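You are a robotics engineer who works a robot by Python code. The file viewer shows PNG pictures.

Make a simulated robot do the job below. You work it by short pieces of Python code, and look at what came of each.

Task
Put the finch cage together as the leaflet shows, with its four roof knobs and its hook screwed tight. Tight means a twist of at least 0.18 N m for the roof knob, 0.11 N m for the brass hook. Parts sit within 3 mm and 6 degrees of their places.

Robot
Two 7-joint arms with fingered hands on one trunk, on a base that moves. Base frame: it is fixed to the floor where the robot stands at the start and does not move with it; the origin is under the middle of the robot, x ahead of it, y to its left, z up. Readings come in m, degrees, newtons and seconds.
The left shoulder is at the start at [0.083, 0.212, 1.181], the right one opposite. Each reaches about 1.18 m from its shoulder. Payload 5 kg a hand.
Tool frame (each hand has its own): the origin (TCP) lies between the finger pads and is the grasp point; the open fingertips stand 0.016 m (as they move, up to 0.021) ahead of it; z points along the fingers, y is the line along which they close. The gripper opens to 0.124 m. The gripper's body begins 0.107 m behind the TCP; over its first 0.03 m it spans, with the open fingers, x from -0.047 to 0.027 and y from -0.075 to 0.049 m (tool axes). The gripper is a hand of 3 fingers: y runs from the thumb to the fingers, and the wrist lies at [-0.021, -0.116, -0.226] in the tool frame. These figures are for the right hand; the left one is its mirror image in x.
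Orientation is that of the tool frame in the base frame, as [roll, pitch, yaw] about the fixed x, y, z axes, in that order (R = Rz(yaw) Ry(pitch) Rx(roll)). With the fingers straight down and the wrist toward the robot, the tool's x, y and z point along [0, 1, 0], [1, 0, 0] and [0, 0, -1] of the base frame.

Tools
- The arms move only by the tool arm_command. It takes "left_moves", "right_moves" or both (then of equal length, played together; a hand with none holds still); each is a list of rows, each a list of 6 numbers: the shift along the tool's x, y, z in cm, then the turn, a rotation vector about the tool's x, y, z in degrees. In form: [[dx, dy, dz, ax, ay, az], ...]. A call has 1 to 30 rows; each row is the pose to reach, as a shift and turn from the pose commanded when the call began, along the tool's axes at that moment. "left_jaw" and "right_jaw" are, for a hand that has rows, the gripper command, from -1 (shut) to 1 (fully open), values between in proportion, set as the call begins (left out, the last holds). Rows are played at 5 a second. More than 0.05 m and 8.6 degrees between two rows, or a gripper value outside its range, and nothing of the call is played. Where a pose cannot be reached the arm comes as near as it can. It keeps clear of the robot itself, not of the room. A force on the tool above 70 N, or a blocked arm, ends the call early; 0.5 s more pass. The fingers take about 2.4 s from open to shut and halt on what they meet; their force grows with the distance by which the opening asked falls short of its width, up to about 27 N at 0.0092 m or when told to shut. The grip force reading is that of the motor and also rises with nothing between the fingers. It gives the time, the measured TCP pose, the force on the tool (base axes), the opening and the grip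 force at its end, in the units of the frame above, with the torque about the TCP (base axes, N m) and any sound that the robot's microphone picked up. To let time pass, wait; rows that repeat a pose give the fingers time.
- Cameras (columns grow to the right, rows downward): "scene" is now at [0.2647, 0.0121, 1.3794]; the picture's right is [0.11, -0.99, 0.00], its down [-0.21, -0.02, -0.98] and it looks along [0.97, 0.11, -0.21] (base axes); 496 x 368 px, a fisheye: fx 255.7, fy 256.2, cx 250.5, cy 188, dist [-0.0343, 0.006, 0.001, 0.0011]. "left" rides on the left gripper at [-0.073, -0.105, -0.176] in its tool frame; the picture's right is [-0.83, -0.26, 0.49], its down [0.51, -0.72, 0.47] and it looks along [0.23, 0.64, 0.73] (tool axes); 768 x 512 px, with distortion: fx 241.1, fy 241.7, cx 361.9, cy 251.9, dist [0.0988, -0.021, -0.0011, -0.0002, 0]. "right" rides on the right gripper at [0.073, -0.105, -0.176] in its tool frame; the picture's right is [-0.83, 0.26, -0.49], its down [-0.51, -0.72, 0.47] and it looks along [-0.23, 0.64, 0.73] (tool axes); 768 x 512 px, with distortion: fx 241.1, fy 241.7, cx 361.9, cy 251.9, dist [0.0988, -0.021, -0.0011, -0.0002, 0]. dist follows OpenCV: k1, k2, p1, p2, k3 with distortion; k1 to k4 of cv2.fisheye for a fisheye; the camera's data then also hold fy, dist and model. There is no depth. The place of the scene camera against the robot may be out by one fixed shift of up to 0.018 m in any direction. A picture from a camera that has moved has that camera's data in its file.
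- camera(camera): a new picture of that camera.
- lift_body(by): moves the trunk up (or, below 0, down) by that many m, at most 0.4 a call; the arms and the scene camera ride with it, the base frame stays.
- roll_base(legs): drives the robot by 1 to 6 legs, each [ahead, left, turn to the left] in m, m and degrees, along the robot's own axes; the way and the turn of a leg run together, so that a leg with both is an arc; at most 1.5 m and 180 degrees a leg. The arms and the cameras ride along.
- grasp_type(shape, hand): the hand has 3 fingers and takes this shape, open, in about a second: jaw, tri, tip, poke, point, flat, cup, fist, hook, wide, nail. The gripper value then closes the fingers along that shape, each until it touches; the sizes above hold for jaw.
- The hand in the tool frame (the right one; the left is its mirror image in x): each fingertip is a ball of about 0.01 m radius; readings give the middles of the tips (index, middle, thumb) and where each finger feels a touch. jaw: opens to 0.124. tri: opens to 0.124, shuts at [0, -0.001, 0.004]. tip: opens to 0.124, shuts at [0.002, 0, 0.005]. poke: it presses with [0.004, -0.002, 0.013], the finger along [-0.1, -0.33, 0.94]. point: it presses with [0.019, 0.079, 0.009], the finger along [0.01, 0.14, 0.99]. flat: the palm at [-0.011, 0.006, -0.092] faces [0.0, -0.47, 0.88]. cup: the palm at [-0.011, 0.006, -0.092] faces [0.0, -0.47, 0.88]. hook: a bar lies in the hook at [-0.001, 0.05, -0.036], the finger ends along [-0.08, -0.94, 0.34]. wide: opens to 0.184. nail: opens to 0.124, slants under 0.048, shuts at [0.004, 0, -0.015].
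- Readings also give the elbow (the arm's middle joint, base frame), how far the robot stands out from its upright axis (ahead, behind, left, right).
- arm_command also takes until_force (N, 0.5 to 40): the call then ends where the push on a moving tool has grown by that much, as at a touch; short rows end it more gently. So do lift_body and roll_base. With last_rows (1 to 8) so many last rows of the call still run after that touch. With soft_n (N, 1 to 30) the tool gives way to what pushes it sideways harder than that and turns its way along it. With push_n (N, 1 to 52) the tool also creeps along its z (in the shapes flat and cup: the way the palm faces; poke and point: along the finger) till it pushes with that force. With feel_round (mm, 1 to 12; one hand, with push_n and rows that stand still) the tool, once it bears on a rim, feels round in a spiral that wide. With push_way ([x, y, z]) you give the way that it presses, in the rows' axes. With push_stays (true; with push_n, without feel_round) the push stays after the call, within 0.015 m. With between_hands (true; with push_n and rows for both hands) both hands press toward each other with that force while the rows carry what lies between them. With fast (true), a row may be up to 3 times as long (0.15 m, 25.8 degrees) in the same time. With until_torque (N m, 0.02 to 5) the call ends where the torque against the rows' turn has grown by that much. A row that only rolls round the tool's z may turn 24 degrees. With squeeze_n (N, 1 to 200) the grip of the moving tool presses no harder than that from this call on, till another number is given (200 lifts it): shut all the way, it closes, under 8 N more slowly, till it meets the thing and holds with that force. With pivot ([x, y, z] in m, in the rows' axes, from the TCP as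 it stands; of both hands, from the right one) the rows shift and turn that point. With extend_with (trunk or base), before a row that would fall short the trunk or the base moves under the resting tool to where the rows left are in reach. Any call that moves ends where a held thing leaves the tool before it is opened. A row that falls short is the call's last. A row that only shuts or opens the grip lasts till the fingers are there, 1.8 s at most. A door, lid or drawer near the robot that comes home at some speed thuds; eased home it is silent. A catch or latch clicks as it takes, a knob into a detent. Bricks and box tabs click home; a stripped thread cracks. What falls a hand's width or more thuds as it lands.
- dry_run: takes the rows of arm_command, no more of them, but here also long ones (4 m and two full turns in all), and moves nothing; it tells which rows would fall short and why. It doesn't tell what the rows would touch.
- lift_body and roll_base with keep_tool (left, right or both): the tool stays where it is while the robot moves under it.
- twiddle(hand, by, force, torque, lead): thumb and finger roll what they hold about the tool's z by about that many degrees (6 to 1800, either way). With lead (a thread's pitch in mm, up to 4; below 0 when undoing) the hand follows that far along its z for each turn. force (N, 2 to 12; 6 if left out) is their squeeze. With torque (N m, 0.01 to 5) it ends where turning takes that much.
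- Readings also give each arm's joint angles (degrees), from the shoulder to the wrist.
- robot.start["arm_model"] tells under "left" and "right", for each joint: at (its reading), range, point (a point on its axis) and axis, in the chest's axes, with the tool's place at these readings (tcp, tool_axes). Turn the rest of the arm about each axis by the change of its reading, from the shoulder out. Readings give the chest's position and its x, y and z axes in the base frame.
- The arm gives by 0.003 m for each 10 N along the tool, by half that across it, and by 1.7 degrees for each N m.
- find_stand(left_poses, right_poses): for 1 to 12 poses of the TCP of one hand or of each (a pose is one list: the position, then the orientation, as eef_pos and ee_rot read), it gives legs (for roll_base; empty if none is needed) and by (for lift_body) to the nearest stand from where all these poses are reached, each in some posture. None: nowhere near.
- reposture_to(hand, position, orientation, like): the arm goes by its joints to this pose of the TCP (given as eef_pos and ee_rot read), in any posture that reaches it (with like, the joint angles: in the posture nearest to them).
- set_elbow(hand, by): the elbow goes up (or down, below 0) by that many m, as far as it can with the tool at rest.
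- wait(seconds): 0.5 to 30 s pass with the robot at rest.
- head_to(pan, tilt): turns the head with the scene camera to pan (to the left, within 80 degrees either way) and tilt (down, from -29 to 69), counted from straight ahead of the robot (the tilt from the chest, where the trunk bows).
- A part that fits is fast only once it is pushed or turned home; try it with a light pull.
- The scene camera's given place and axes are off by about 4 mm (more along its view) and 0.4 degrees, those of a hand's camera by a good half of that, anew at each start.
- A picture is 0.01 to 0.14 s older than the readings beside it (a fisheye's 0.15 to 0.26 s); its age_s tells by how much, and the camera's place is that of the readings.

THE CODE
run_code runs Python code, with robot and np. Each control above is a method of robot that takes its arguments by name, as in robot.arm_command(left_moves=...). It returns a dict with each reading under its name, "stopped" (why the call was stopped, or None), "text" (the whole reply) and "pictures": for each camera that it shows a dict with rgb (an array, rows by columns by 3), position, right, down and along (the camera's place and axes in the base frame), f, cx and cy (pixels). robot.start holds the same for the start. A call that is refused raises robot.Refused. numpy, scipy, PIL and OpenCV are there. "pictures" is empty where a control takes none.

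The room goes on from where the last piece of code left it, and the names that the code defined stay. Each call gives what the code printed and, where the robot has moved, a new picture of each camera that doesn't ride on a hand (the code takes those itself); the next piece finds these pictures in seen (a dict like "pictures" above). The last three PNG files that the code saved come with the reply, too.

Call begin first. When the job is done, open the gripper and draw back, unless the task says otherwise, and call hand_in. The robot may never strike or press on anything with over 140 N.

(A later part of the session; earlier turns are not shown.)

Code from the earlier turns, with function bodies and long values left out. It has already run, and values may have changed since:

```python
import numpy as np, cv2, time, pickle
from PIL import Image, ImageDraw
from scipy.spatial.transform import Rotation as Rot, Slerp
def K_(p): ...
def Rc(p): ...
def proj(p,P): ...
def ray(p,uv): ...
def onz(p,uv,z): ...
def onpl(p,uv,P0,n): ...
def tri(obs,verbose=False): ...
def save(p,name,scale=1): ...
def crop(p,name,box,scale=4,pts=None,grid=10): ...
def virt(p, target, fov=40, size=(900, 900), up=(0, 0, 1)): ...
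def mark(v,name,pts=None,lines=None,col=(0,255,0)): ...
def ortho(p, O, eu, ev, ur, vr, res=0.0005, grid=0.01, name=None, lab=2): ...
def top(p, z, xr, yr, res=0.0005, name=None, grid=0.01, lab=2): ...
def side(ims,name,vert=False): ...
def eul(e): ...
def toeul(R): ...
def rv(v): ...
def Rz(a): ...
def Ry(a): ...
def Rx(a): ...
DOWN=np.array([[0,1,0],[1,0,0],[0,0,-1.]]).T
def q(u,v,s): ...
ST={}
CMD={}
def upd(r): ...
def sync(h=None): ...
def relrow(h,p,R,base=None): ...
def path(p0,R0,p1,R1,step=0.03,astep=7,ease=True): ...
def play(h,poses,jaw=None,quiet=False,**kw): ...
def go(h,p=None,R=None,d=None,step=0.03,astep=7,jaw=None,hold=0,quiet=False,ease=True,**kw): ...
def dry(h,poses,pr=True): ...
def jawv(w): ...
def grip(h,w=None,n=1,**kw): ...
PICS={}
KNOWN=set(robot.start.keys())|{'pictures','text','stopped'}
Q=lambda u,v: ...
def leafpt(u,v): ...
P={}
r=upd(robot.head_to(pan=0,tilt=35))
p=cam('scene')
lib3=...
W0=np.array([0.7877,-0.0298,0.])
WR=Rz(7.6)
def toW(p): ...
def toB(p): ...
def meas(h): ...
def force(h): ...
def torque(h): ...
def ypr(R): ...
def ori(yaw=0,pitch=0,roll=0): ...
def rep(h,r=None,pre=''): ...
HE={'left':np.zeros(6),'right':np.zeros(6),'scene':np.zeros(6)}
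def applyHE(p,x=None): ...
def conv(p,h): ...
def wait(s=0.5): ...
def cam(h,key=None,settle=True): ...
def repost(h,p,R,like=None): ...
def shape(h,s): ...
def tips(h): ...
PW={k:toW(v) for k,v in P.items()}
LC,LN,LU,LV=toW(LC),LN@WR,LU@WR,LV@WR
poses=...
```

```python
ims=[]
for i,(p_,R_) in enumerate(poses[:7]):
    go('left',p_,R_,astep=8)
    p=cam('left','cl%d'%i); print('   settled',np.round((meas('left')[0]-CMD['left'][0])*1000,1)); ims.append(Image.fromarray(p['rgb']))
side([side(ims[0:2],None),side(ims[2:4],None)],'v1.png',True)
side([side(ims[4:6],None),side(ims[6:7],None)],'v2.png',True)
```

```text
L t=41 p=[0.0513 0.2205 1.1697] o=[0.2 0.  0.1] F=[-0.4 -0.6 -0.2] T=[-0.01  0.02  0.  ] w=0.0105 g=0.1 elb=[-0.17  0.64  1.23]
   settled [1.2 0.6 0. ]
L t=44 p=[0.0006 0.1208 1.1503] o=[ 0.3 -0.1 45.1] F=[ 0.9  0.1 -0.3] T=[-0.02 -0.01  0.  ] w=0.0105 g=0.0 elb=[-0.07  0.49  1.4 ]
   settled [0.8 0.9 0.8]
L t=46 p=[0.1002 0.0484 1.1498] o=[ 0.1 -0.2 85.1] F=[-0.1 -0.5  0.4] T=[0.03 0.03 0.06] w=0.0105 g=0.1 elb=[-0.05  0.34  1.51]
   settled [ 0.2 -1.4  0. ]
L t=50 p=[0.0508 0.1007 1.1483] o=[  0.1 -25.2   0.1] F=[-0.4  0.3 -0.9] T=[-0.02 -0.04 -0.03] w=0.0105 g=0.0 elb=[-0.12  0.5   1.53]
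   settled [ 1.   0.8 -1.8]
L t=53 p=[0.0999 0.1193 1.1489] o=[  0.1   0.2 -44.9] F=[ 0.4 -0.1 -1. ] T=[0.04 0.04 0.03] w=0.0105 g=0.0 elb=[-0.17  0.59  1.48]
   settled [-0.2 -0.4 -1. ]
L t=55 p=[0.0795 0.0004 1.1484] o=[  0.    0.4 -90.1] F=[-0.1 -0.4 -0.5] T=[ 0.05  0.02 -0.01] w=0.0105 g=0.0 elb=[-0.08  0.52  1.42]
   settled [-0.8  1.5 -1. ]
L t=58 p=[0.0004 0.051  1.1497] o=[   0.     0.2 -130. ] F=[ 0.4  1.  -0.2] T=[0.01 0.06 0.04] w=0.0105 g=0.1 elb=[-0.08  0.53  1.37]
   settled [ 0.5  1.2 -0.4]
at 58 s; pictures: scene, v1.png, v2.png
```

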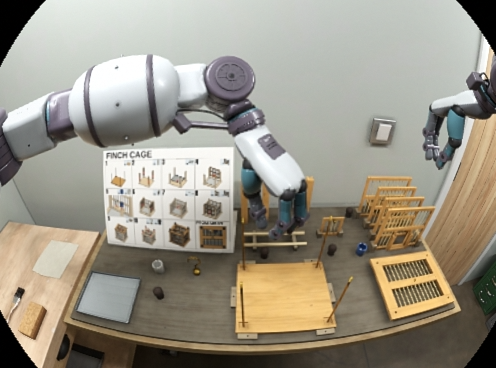

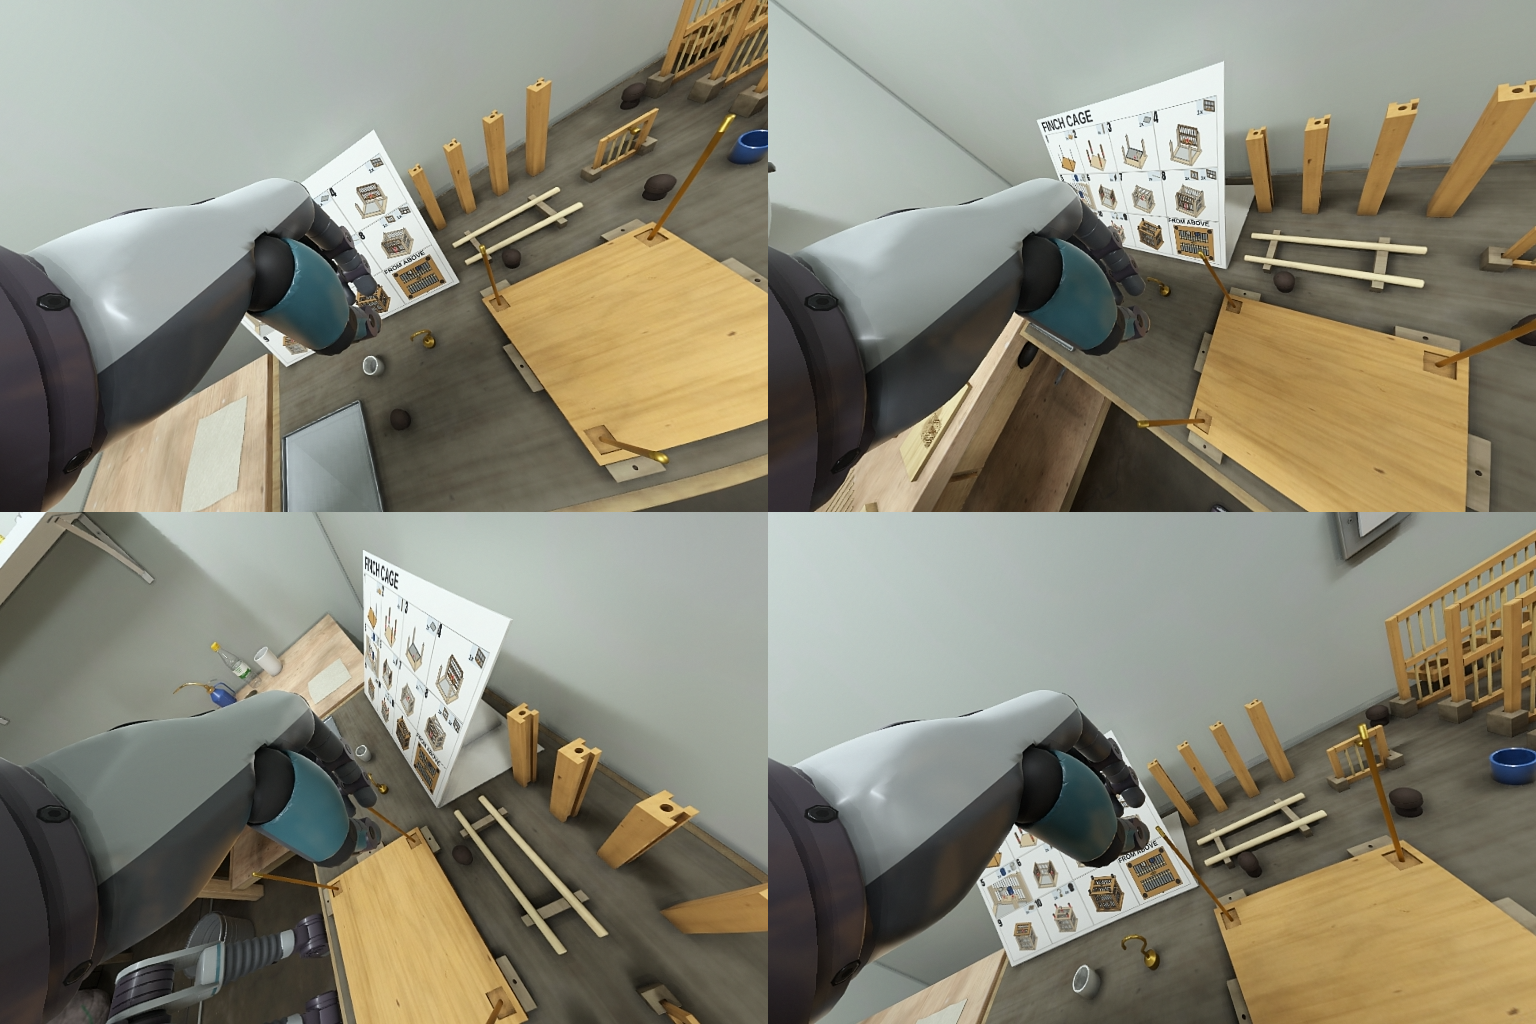

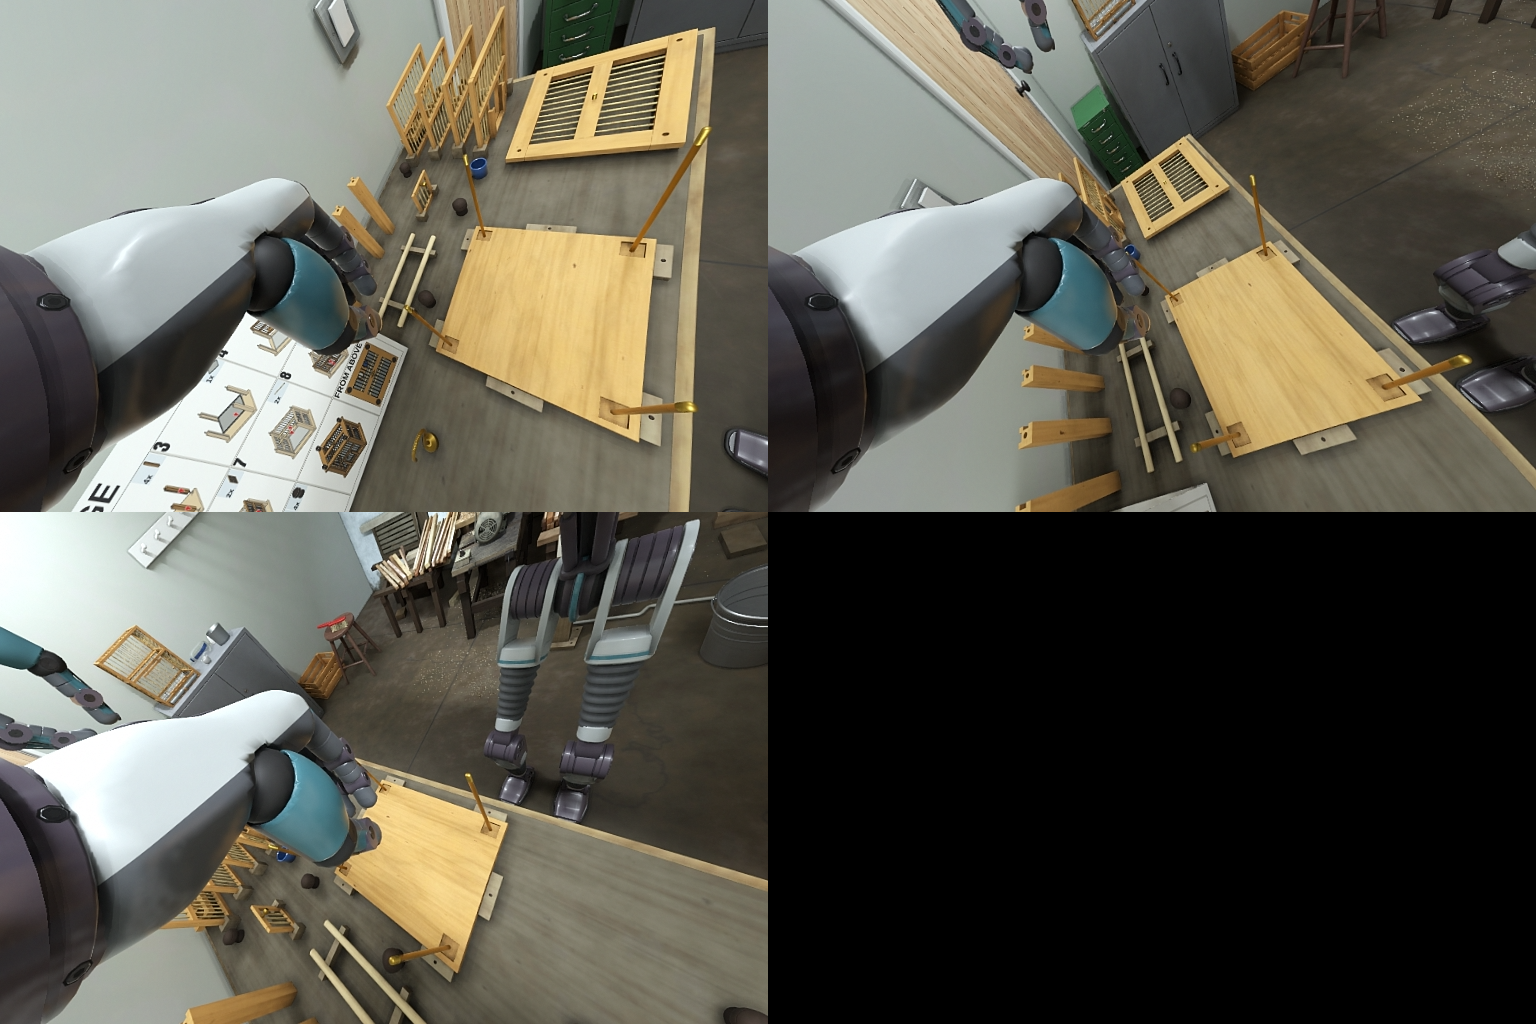

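```python
go('left',(0.05,0.33,1.25),ori(0),astep=8)
posesR=[((0.05,-0.22,1.17),ori(0)),((0.0,-0.12,1.15),ori(-45)),((0.10,-0.03,1.15),ori(-85)),((0.06,-0.05,1.15),ori(0,22)),((0.10,-0.12,1.15),ori(45)),((0.08,0.0,1.15),ori(90)),((0.02,-0.02,1.15),ori(120)),((0.12,-0.03,1.15),ori(10))]
r=dry('right',[(np.array(p),R) for p,R in posesR])
ims=[]
if 'every row' in r['text']:
  for i,(p_,R_) in enumerate(posesR):
    go('right',p_,R_,astep=8)
    p=cam('right','cr%d'%i); ims.append(Image.fromarray(p['rgb']))
  side([side(ims[0:2],None),side(ims[2:4],None)],'v1.png',True)
  side([side(ims[4:6],None),side(ims[6:8],None)],'v2.png',True)
```

```text
L t=63 p=[0.0506 0.3311 1.2497] o=[-0.  -0.2  0.2] F=[-0.  -1.7  0.3] T=[-0.01  0.    0.02] w=0.0105 g=0.1 elb=[-0.31  0.72  1.43]
right hand would fall short: row 3, 4 (row 3: joint 2, 6 at its end (1 is at the shoulder); short by 0.033 m and 10.0 degrees; another posture of the arm reaches the last pose; with extend_with the robot looks for a place from which the rows are in reach)
right fingertips at the last pose, as now bent (base frame): [[0.924, -0.032, 1.144], [0.931, -0.054, 1.145], [0.895, -0.05, 1.145]]
at 63 s; pictures: scene
```

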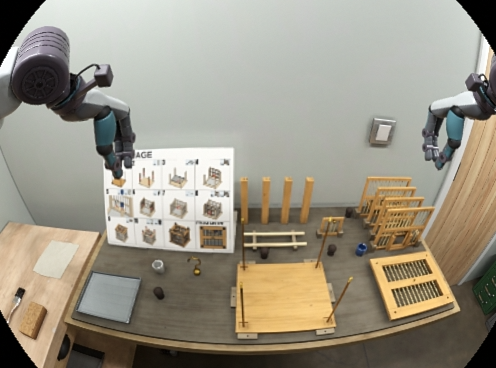

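```python
print(ST['left_joint angles'],ST['right_joint angles'])
repost('right',(0.05,-0.30,1.27),ori(0),like=[100,55,-45,115,65,-100,50])
print(ST['right_joint angles'])
r=dry('right',[(np.array(p),R) for p,R in posesR])
```

```text
[150.0, 67.8, -110.3, 129.5, 78.8, -75.9, 63.5] [11.5, 112.5, 22.1, 122.4, 89.9, -59.9, 45.4]
R t=69 p=[ 0.051  -0.2999  1.27  ] o=[0.2 0.  0.1] F=[-0.7  0.2  0.5] T=[-0.02 -0.04 -0.02] w=0.0126 g=0.0 elb=[-0.35 -0.6   1.3 ]
[98.5, 76.4, -49.9, 123.1, 77.4, -88.7, 42.7]
every row is in reach
right fingertips at the last pose, as now bent (base frame): [[0.923, -0.032, 1.144], [0.93, -0.054, 1.145], [0.894, -0.05, 1.145]]
at 69 s; pictures: scene
```

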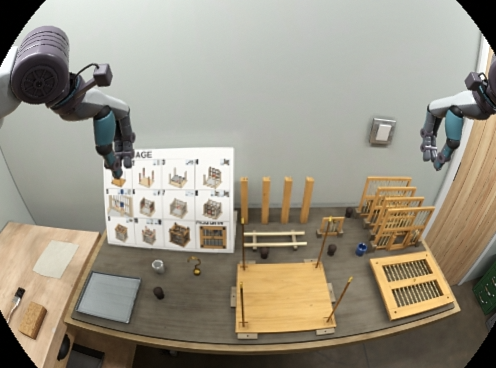

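```python
ims=[]
for i,(p_,R_) in enumerate(posesR):
    go('right',p_,R_,astep=8)
    p=cam('right','cr%d'%i); ims.append(Image.fromarray(p['rgb']))
side([side(ims[0:2],None),side(ims[2:4],None)],'v1.png',True)
side([side(ims[4:6],None),side(ims[6:8],None)],'v2.png',True)
```

```text
R t=71 p=[ 0.049  -0.2205  1.1692] o=[-0.4  0.1 -0. ] F=[-0.2 -0.2 -0.1] T=[ 0.01  0.02 -0.01] w=0.0126 g=0.0 elb=[-0.32 -0.58  1.27]
R t=73 p=[-0.0009 -0.12    1.148 ] o=[  0.1  -0.2 -45.4] F=[-0.  -0.2 -0.2] T=[-0.03  0.    0.01] w=0.0126 g=0.1 elb=[-0.17 -0.49  1.34]
R t=76 p=[ 0.0992 -0.0309  1.1473] o=[  0.1  -0.3 -85.2] F=[-0.1  0.2  0.2] T=[-0.03  0.04  0.  ] w=0.0126 g=0.0 elb=[-0.08 -0.32  1.48]
R t=79 p=[ 0.0614 -0.0501  1.1528] o=[ -0.1 -22.4   0.1] F=[-0.1  0.9  2.4] T=[-0.01  0.17 -0.03] w=0.0126 g=0.1 elb=[-0.2  -0.49  1.46]
R t=83 p=[ 0.0987 -0.1206  1.1483] o=[-0.3  0.1 44.9] F=[-0.3 -1.2 -0.3] T=[0.   0.03 0.04] w=0.0126 g=0.1 elb=[-0.27 -0.54  1.42]
R t=86 p=[ 0.0808 -0.0019  1.1481] o=[-0.4  0.3 89.9] F=[ 0.1 -0.2  0.5] T=[ 0.02 -0.03 -0.03] w=0.0126 g=0.1 elb=[-0.16 -0.47  1.41]
R t=88 p=[ 0.0201 -0.0218  1.1473] o=[ -0.2   0.  120. ] F=[-0.3 -0.4  0.5] T=[-0.   -0.03  0.02] w=0.0126 g=0.0 elb=[-0.16 -0.47  1.38]
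R t=92 p=[ 0.1203 -0.0312  1.1484] o=[-0.1  0.  10.1] F=[-0.8  1.   0.4] T=[0.04 0.04 0.  ] w=0.0126 g=0.1 elb=[-0.18 -0.45  1.49]
at 93 s; pictures: scene, v1.png, v2.png
```

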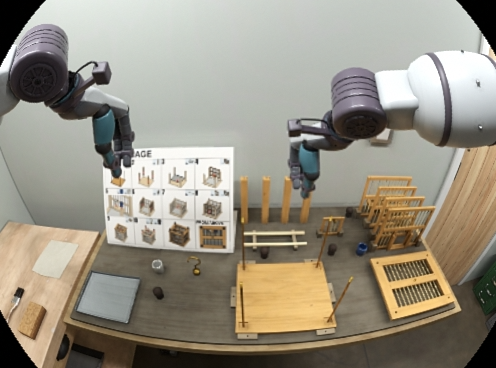

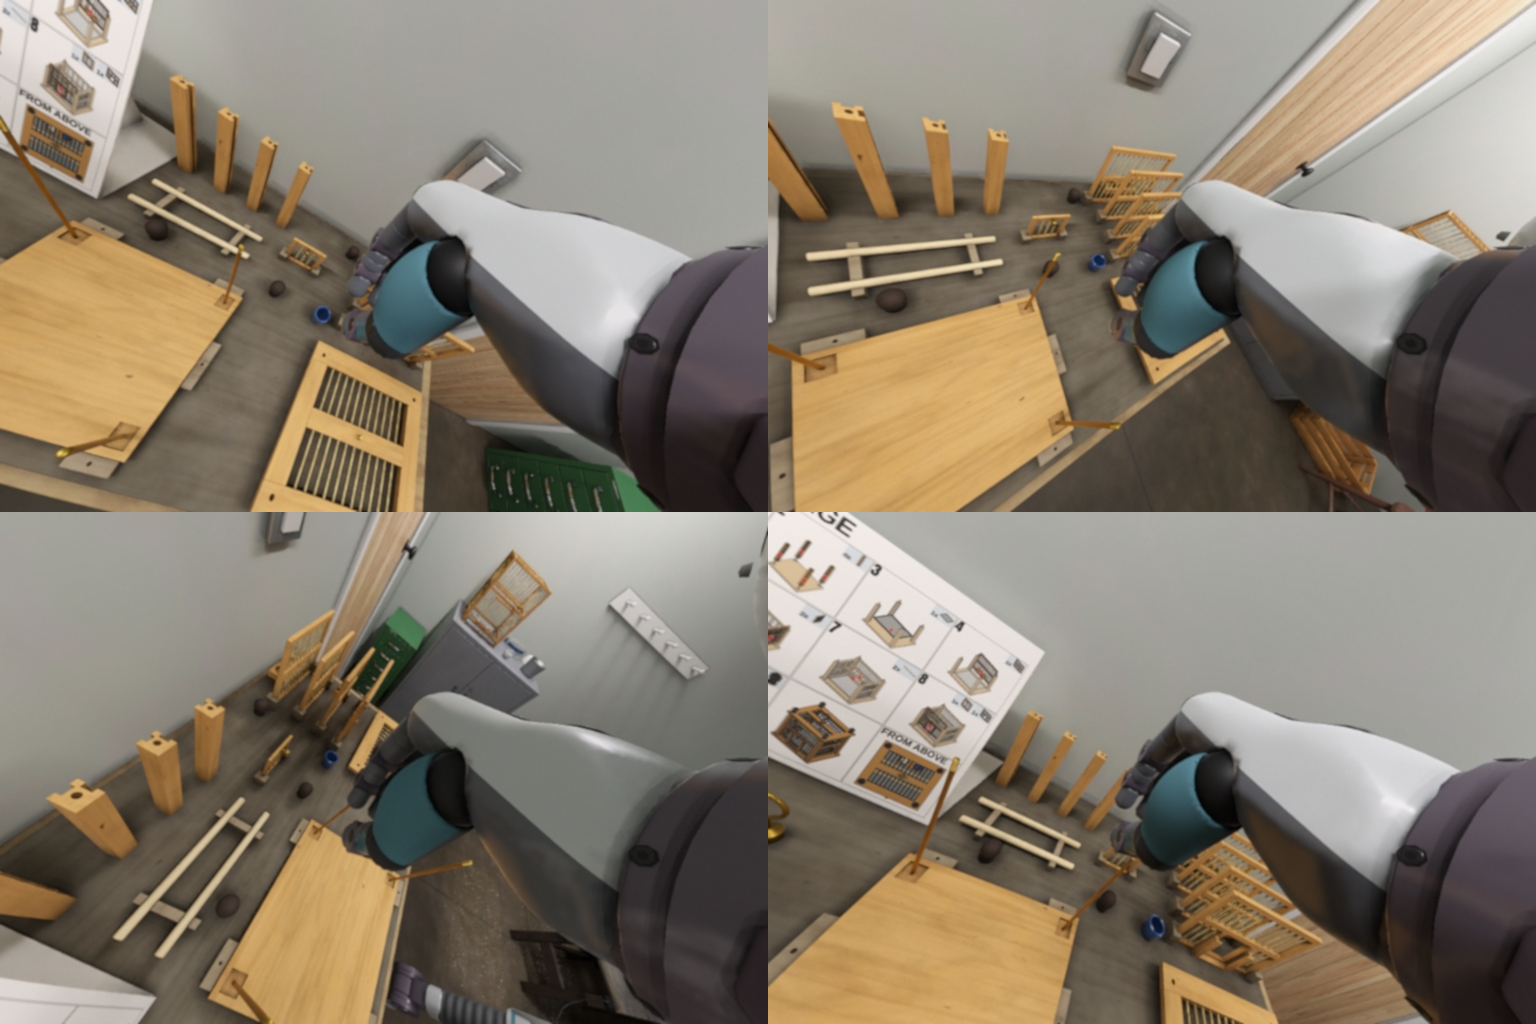

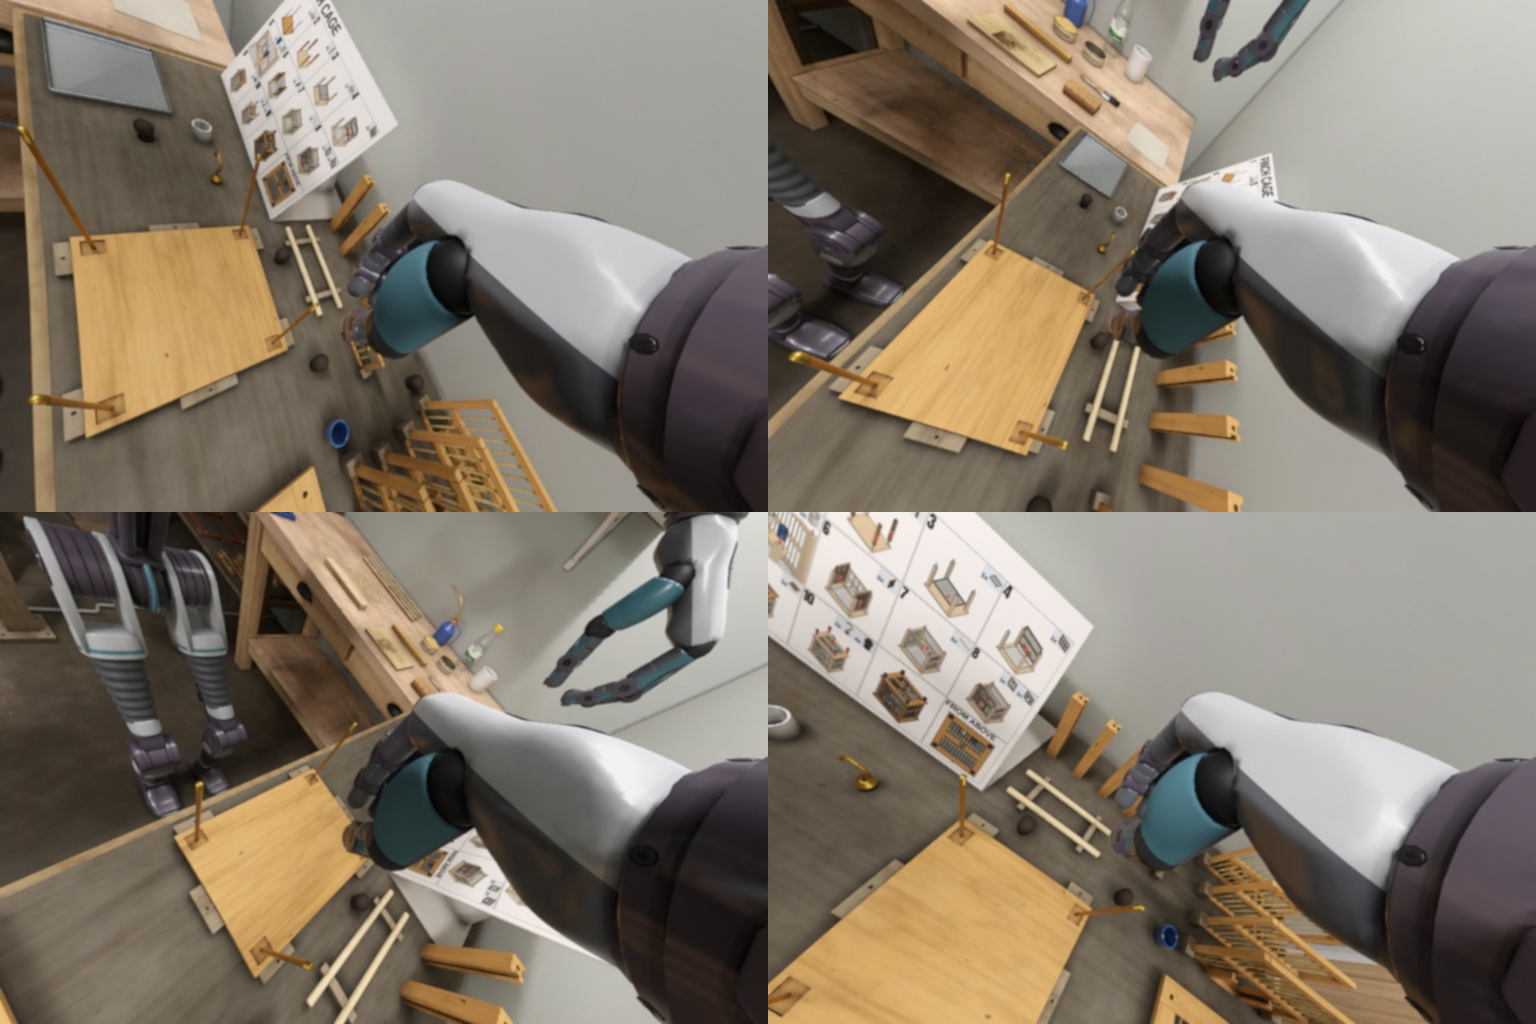

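```python
top(PICS['a1'],0.895,(-0.14,0.14),(-0.16,0.16),0.0004,'v1.png')
top(PICS['cl4'],0.905,(-0.14,0.16),(-0.56,-0.24),0.0004,'v2.png')
```

```text
at 93 s; pictures: v1.png, v2.png
```

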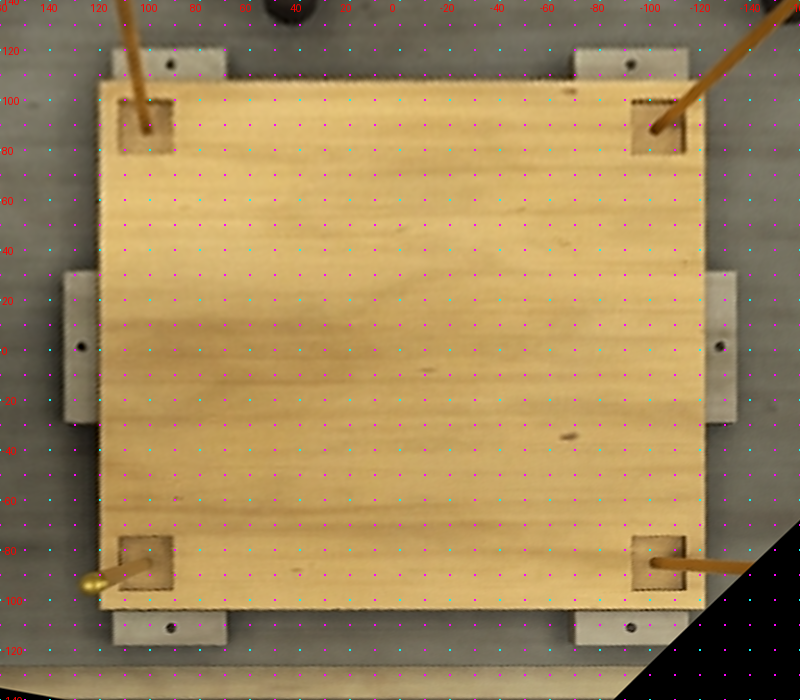

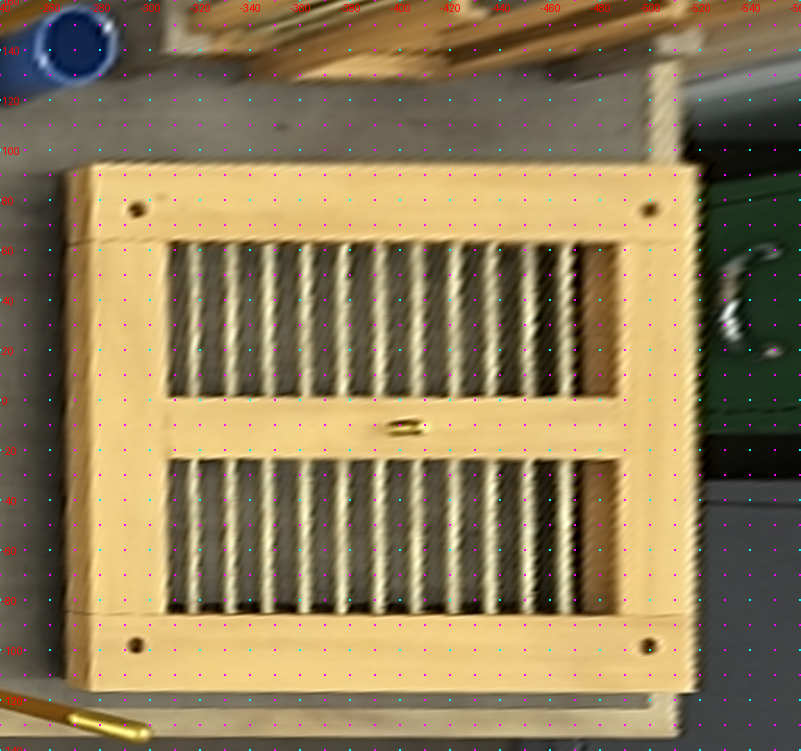

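```python
lib4 = r'''
from scipy.optimize import least_squares
from scipy import ndimage as ndi
def patch(p,X,half,res,eu=(1,0,0),ev=(0,1,0),col=False):
    n=int(round(half/res)); g=np.arange(-n,n+1)*res; U,V=np.meshgrid(g,g)
    Pp=np.array(X)+U.ravel()[:,None]*np.array(eu,float)+V.ravel()[:,None]*np.array(ev,float)
    uv=proj(p,Pp).astype(np.float32); H,Wd=p['rgb'].shape[:2]
    if uv[:,0].min()<1 or uv[:,1].min()<1 or uv[:,0].max()>Wd-2 or uv[:,1].max()>H-2: return None
    im=cv2.remap(p['rgb'].astype(np.float32),uv[:,0].reshape(U.shape),uv[:,1].reshape(U.shape),cv2.INTER_CUBIC)
    return im if col else im.mean(2)
def blob(p,X,rad,search=0.003,res=0.0002,sign=-1):
    half=search+2.5*rad
    im=patch(p,X,half,res)
    if im is None: return None
    s=rad/res/1.414
    d=sign*(ndi.gaussian_filter(im,s)-ndi.gaussian_filter(im,s*1.4))
    n=im.shape[0]//2; m=int(search/res); sub=d[n-m:n+m+1,n-m:n+m+1]
    j,i=np.unravel_index(sub.argmax(),sub.shape)
    if min(i,j)==0 or max(i,j)==2*m: return None
    f=lambda a,b,c:(a-c)/(2*(a-2*b+c))
    ii=i+f(*sub[j,i-1:i+2]); jj=j+f(*sub[j-1:j+2,i])
    Y=np.array(X)+np.array([(ii-m)*res,(jj-m)*res,0])
    return proj(p,Y)[0],sub.max()/max(im[n-m:n+m,n-m:n+m].mean(),1),Y
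HM={'left':np.array([(0,240),(130,205),(215,195),(250,175),(295,175),(320,205),(360,230),(385,290),(388,335),(330,362),(250,325),(100,440),(70,512),(0,512)])}
HM['right']=np.array([(768,240),(595,205),(510,195),(470,175),(425,175),(400,205),(360,230),(338,290),(335,335),(390,365),(470,330),(620,440),(650,512),(768,512)])
def masked(p,uv): return p['cam'] in HM and cv2.pointPolygonTest(HM[p['cam']].astype(np.float32),(float(uv[0]),float(uv[1])),False)>=0
'''
open('lib4.py','w').write(lib4); exec(lib4)
F={'s1':(0.114,0.091,0.895),'s2':(0.114,-0.092,0.895),'s3':(0.001,0.127,0.895),'s4':(0.001,-0.128,0.895),'s5':(-0.111,0.091,0.895),'s6':(-0.111,-0.092,0.895),
 'knot':(-0.034,-0.066,0.902),'p1':PW['p1'],'p2':PW['p2'],'p3':PW['p3'],'p4':PW['p4']}
for nm,(x,y) in {'h1':(0.076,-0.295),'h2':(0.076,-0.5),'h3':(-0.098,-0.295),'h4':(-0.098,-0.5)}.items():
    F[nm]=onz(PICS['cl4'],proj(PICS['cl4'],(x,y,0.905))[0],0.911)
keys=[k for k in PICS if k!='S0']
def collect(search):
    obs=[]
    for k in keys:
        p=PICS[k]
        for nm,X in F.items():
            uv=proj(p,X)[0]
            if masked(p,uv): continue
            rad=0.002 if nm[0] in 'sk' else 0.003
            b=blob(p,X,rad,search)
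            if b is None or b[1]<(0.012 if nm=='knot' else 0.025): continue
            obs.append((k,nm,b[0]))
    return obs
def BA(obs,sp=0.0006,sr=0.12,px=0.3):
    ks=sorted({o[0] for o in obs}); fs=sorted({o[1] for o in obs})
    x0=np.concatenate([HE['left'],HE['right'],np.zeros(6*len(ks))]+[np.array(F[f],float) for f in fs])
    by={k:[(fs.index(o[1]),o[2]) for o in obs if o[0]==k] for k in ks}
    def fun(x):
        X=x[12+6*len(ks):].reshape(-1,3); out=[]
        for i,k in enumerate(ks):
            p=dict(PICS[k]); e=x[12+6*i:18+6*i]
            applyHE(p,(x[:6] if p['cam']=='left' else x[6:12])+e)
            out.append(((proj(p,X[[a for a,b in by[k]]])-np.array([b for a,b in by[k]]))/px).ravel())
        e=x[12:12+6*len(ks)].reshape(-1,6)
        return np.concatenate(out+[(e[:,:3]/sp).ravel(),(e[:,3:]/np.radians(sr)).ravel(),x[[0,1,2,6,7,8]]/0.004,x[[3,4,5,9,10,11]]/0.007])
    s=least_squares(fun,x0,loss='soft_l1',x_scale=0.001,max_nfev=40)
    x=s.x; HE['left']=x[:6].copy(); HE['right']=x[6:12].copy()
    X=x[12+6*len(ks):].reshape(-1,3)
    for f,v in zip(fs,X): F[f]=v
    for k in PICS: applyHE(PICS[k])
    r=s.fun[:2*len(obs)].reshape(-1,2)*px
    print('n',len(obs),'median px',np.median(np.hypot(*r.T)),'90%',np.percentile(np.hypot(*r.T),90))
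    cov=np.linalg.inv(s.jac.T@s.jac); sd=np.sqrt(np.diag(cov))
    for h,o in (('left',0),('right',6)): print(h,x[o:o+3]*1000,np.degrees(x[o+3:o+6]),'sd',sd[o:o+3]*1000,np.degrees(sd[o+3:o+6]))
    return ks,x[12:12+6*len(ks)].reshape(-1,6)
ks,e=BA(collect(0.004))
ks,e=BA(collect(0.002))
for k,v in zip(ks,e): print(k,np.round(v[:3]*1000,1),np.round(np.degrees(v[3:]),2))
for f in F: print(f,np.round(F[f],4))
```

```text
n 146 median px 0.10416856959575779 90% 0.2252164350001259
code18:66: RuntimeWarning: invalid value encountered in sqrt
  cov=np.linalg.inv(s.jac.T@s.jac); sd=np.sqrt(np.diag(cov))
left [0.0203 0.9734 2.2734] [0.1225 0.0394 0.0695] sd [0.9607 0.9325 1.2858] [0.0759 0.0796 0.0849]
right [ 1.5709 -0.5279  1.5629] [-0.0205 -0.1905  0.1744] sd [1.0285 0.9761 1.2864] [0.0899 0.0858 0.0897]
n 157 median px 0.09561331159117886 90% 0.20714609813384732
left [0.1638 1.0964 2.4454] [0.1174 0.0272 0.046 ] sd [0.9225 0.8927 1.1966] [0.0736 0.077  0.0823]
right [ 1.4688 -0.443   1.7622] [-0.0168 -0.196   0.1579] sd [0.9313 0.8842 1.2087] [0.0772 0.0789 0.0836]
L0 [-0.3 -0.2  0.1] [ 0.08 -0.07 -0.04]
R0 [-0.1  0.  -0. ] [-0.02  0.03  0.05]
a1 [ 0.1 -0.1 -0. ] [0.05 0.05 0.07]
a2 [ 0.6  0.2 -0.1] [-0.07  0.09 -0.03]
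a3 [0.  0.3 0.2] [-0.03 -0.01 -0.04]
cl0 [-0.2  0.2 -0.1] [ 0.06 -0.01  0.05]
cl1 [ 0.3  0.3 -0.2] [-0.07  0.06 -0.03]
cl2 [-0.5 -0.9 -0.1] [-0.02 -0.07  0.02]
cl3 [ 0.1 -0.   0. ] [0.02 0.03 0.04]
cl4 [0.5 0.4 0.1] [-0.12  0.08  0.04]
cl5 [-0.  -0.1 -0.7] [-0.   -0.   -0.02]
cl6 [-0.2  0.1  0.4] [ 0.   -0.07  0.04]
cr0 [-0.   0.2  0.3] [-0.   -0.04 -0.04]
cr1 [-0.  -0.3  0. ] [ 0.11 -0.    0.  ]
cr2 [ 0.1  0.1 -0. ] [-0.05  0.09 -0.05]
cr3 [-0.1  0.1  0.2] [-0.02 -0.05  0.01]
cr4 [ 0.2  0.  -0.1] [-0.04  0.05  0.04]
cr5 [ 0.  -0.1 -1.2] [-0.02 -0.04  0.01]
cr6 [ 0.1 -0.1 -0.1] [ 0.03  0.01 -0.04]
cr7 [-0.1  0.   0.5] [ 0.04 -0.05  0.03]
leaf2 [-0.2 -0.2 -0. ] [ 0.02 -0.03 -0.04]
lf8 [-0.  -0.2  0.2] [ 0.05 -0.04 -0.03]
s1 [0.1122 0.0918 0.9002]
s2 [ 0.1116 -0.0894  0.9   ]
s3 [0.0017 0.1271 0.9   ]
s4 [ 0.0009 -0.1241  0.9001]
s5 [-0.109   0.0925  0.9001]
s6 [-0.1096 -0.0887  0.9001]
knot [-0.0348 -0.0638  0.904 ]
p1 [0.2893 0.1009 1.0614]
p2 [0.2893 0.0358 1.0612]
p3 [ 0.2892 -0.0293  1.0611]
p4 [ 0.2889 -0.0942  1.0611]
h1 [ 0.0733 -0.2836  0.912 ]
h2 [ 0.0818 -0.5438  0.8724]
h3 [-0.0961 -0.2812  0.914 ]
h4 [-0.1109 -0.5946  0.8387]
at 93 s; pictures: none, as the robot has not moved
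```

```python
for f in ('h2','h4'): F.pop(f)
ks,e=BA(collect(0.002),0.0004,0.07,0.15)
for f in F: print(f,np.round(F[f],4))
go('right',(0.05,-0.16,1.22),ori(0),quiet=True)
go('left',(0.05,0.10,1.17),ori(0),quiet=True)
ims=[]
for s_ in ['jaw','tri','tip','nail']:
    shape('left',s_)
    for w in (0.04,0.02,0.008):
        grip('left',w,n=2,quiet=True); print(s_,w,ST['left_gripper_width'],ST['left_fingertips'])
        if w==0.02:
            p=cam('right'); v=virt(p,meas('left')[0]+[-0.01,0,0.05],45,(450,450)); p2=cam('left',settle=False); v2=virt(p2,meas('left')[0],30,(450,450))
            ims.append(side([Image.fromarray(v['rgb']),Image.fromarray(v2['rgb'])],None,True))
side(ims,'v1.png')
```

```text
n 158 median px 0.07819929164607134 90% 0.20937171537935456
left [0.1843 1.2291 2.6084] [0.1201 0.0327 0.0429] sd [0.6289 0.6101 0.823 ] [0.0469 0.0488 0.0541]
right [ 1.4427 -0.3842  1.9353] [-0.0213 -0.2081  0.1599] sd [0.6262 0.5968 0.8368] [0.0488 0.0495 0.0538]
s1 [0.1122 0.0918 0.9001]
s2 [ 0.1116 -0.0894  0.8999]
s3 [0.0017 0.1272 0.8998]
s4 [ 0.0009 -0.124   0.8999]
s5 [-0.109   0.0925  0.9   ]
s6 [-0.1096 -0.0887  0.8999]
knot [-0.0348 -0.0638  0.9039]
p1 [0.2893 0.1009 1.0612]
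p2 [0.2893 0.0358 1.061 ]
p3 [ 0.2892 -0.0293  1.0609]
p4 [ 0.2888 -0.0942  1.061 ]
h1 [ 0.0734 -0.2836  0.9118]
h3 [-0.0963 -0.2826  0.9125]
L t=99 p=[0.0493 0.0998 1.1688] o=[ 0.2 -0.1  0.1] F=[-0.7 -0.1 -1.1] T=[ 0.01  0.02 -0.02] w=0.0496 g=0.0 elb=[-0.13  0.55  1.49]
jaw 0.04 0.0387 [[-0.0083, 0.0284, 0.0045], [0.0155, 0.0301, 0.0048], [0.0, -0.0305, 0.0045]]
jaw 0.02 0.0166 [[-0.0078, 0.0159, 0.0031], [0.0152, 0.018, 0.0037], [-0.0008, -0.0159, 0.0031]]
jaw 0.008 0.0074 [[-0.0073, 0.0146, 0.0041], [0.015, 0.0135, 0.0049], [-0.0002, -0.0152, 0.0032]]
L t=104 p=[0.0492 0.0998 1.1688] o=[ 0.2 -0.1  0.1] F=[-0.2  0.3 -0.4] T=[-0.02  0.03 -0.01] w=0.117 g=0.0 elb=[-0.13  0.55  1.49]
tri 0.04 0.0388 [[-0.0118, 0.0295, 0.0052], [0.0117, 0.0304, 0.0057], [0.0002, -0.0311, 0.0042]]
tri 0.02 0.0188 [[-0.0124, 0.0187, 0.0051], [0.0121, 0.0192, 0.0052], [-0.0002, -0.0211, 0.0041]]
tri 0.008 0.0087 [[-0.0125, 0.0139, 0.0053], [0.0124, 0.0137, 0.0056], [-0.0002, -0.015, 0.0044]]
L t=111 p=[0.0492 0.0998 1.1689] o=[ 0.2 -0.1  0.1] F=[-0.4 -1.   0.8] T=[ 0.01 -0.    0.02] w=0.1165 g=0.0 elb=[-0.13  0.55  1.49]
tip 0.04 0.0395 [[-0.001, 0.0289, 0.005], [0.0128, -0.0039, -0.0568], [0.0002, -0.0296, 0.0043]]
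tip 0.02 0.0192 [[-0.0017, 0.018, 0.0048], [0.0128, -0.0039, -0.0568], [0.0, -0.0198, 0.0033]]
tip 0.008 0.0079 [[-0.0029, 0.0143, 0.0059], [0.0128, -0.0039, -0.0568], [0.0002, -0.014, 0.0038]]
L t=118 p=[0.0492 0.0998 1.1688] o=[ 0.2 -0.1  0.1] F=[ 0.8 -0.5  0.2] T=[-0.03  0.01 -0.01] w=0.1119 g=0.0 elb=[-0.13  0.55  1.49]
nail 0.04 0.0408 [[-0.0037, 0.0308, -0.0149], [0.0124, -0.004, -0.0562], [-0.0026, -0.031, -0.0172]]
nail 0.02 0.0205 [[-0.0042, 0.0201, -0.0138], [0.013, -0.0034, -0.057], [-0.0026, -0.0203, -0.0166]]
nail 0.008 0.0071 [[-0.0066, 0.014, -0.0142], [0.013, -0.0034, -0.057], [-0.0035, -0.0149, -0.0161]]
at 124 s; pictures: scene, v1.png
```

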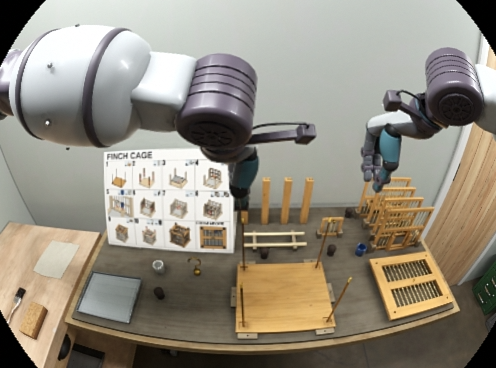

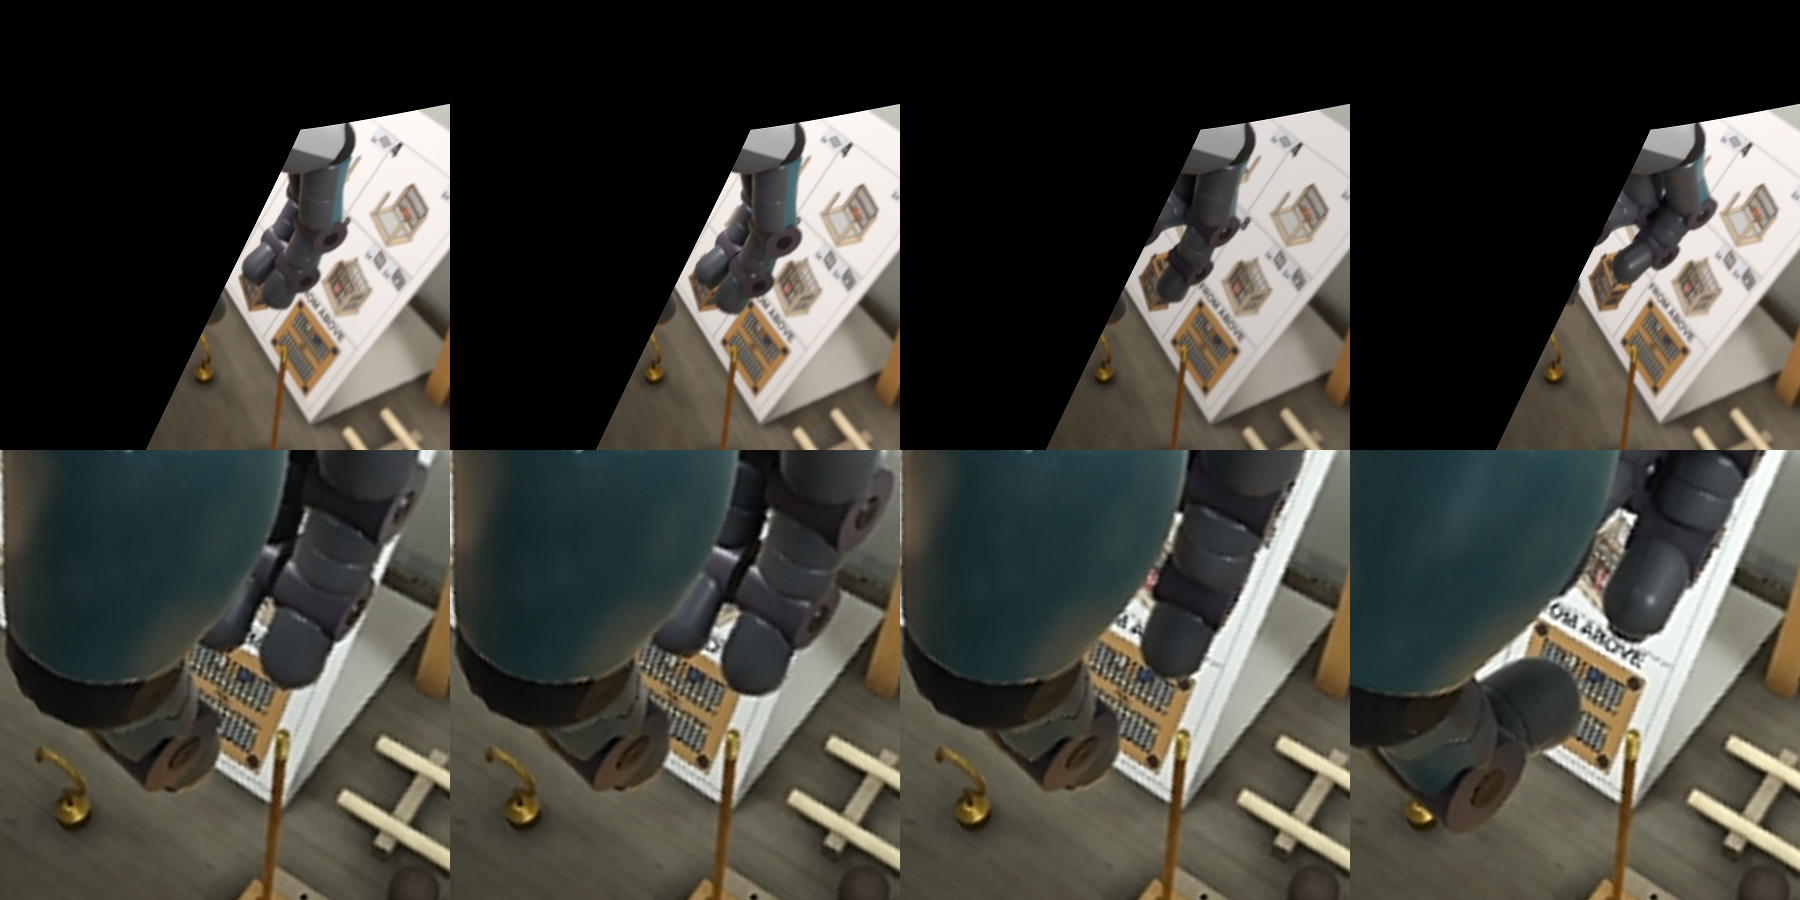

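```python
g=PICS
print('leaf TR'); tri([(g['cl0'],(374,130)),(g['cl1'],(1224-768,61)),(g['cl2'],(512,619-512)),(g['cr3'],(1045-768,652-512)),(g['cr7'],(1094-768,627-512)),(g['cr4'],(398,125))],True)
print('leaf BR'); tri([(g['cl0'],(459,282)),(g['cl1'],(1228-768,268)),(g['cl2'],(436,807-512)),(g['cr4'],(271,219)),(g['cr0'],(99,197))],True)
crop(g['cl4'],'v1.png',(290,0,400,90),8); 
side([crop(g['cl4'],None,(290,0,400,90),6),crop(g['cr1'],None,(340,0,450,100),6),crop(g['cr0'],None,(430,130,540,200),6)],'v1.png')
side([top(g['a2'],0.892,(0.24,0.42),(-0.25,0.15),0.0005),top(g['cr2'],0.892,(0.24,0.42),(-0.25,0.15),0.0005),top(g['cl2'],1.061,(0.26,0.32),(-0.05,0.14),0.0002)],'v2.png',True)
```

```text
leaf TR
[0.302  0.1274 1.1545] [[-0.5, -1.3], [0.8, 0.1], [-1.0, 0.2], [-0.6, 0.7], [-0.6, -0.1], [0.4, 0.0]]
leaf BR
[0.1522 0.1321 0.8977] [[0.1, -1.3], [-1.4, 0.2], [0.5, 0.1], [0.5, 0.6], [-2.0, 0.6]]
at 124 s; pictures: v1.png, v2.png
```

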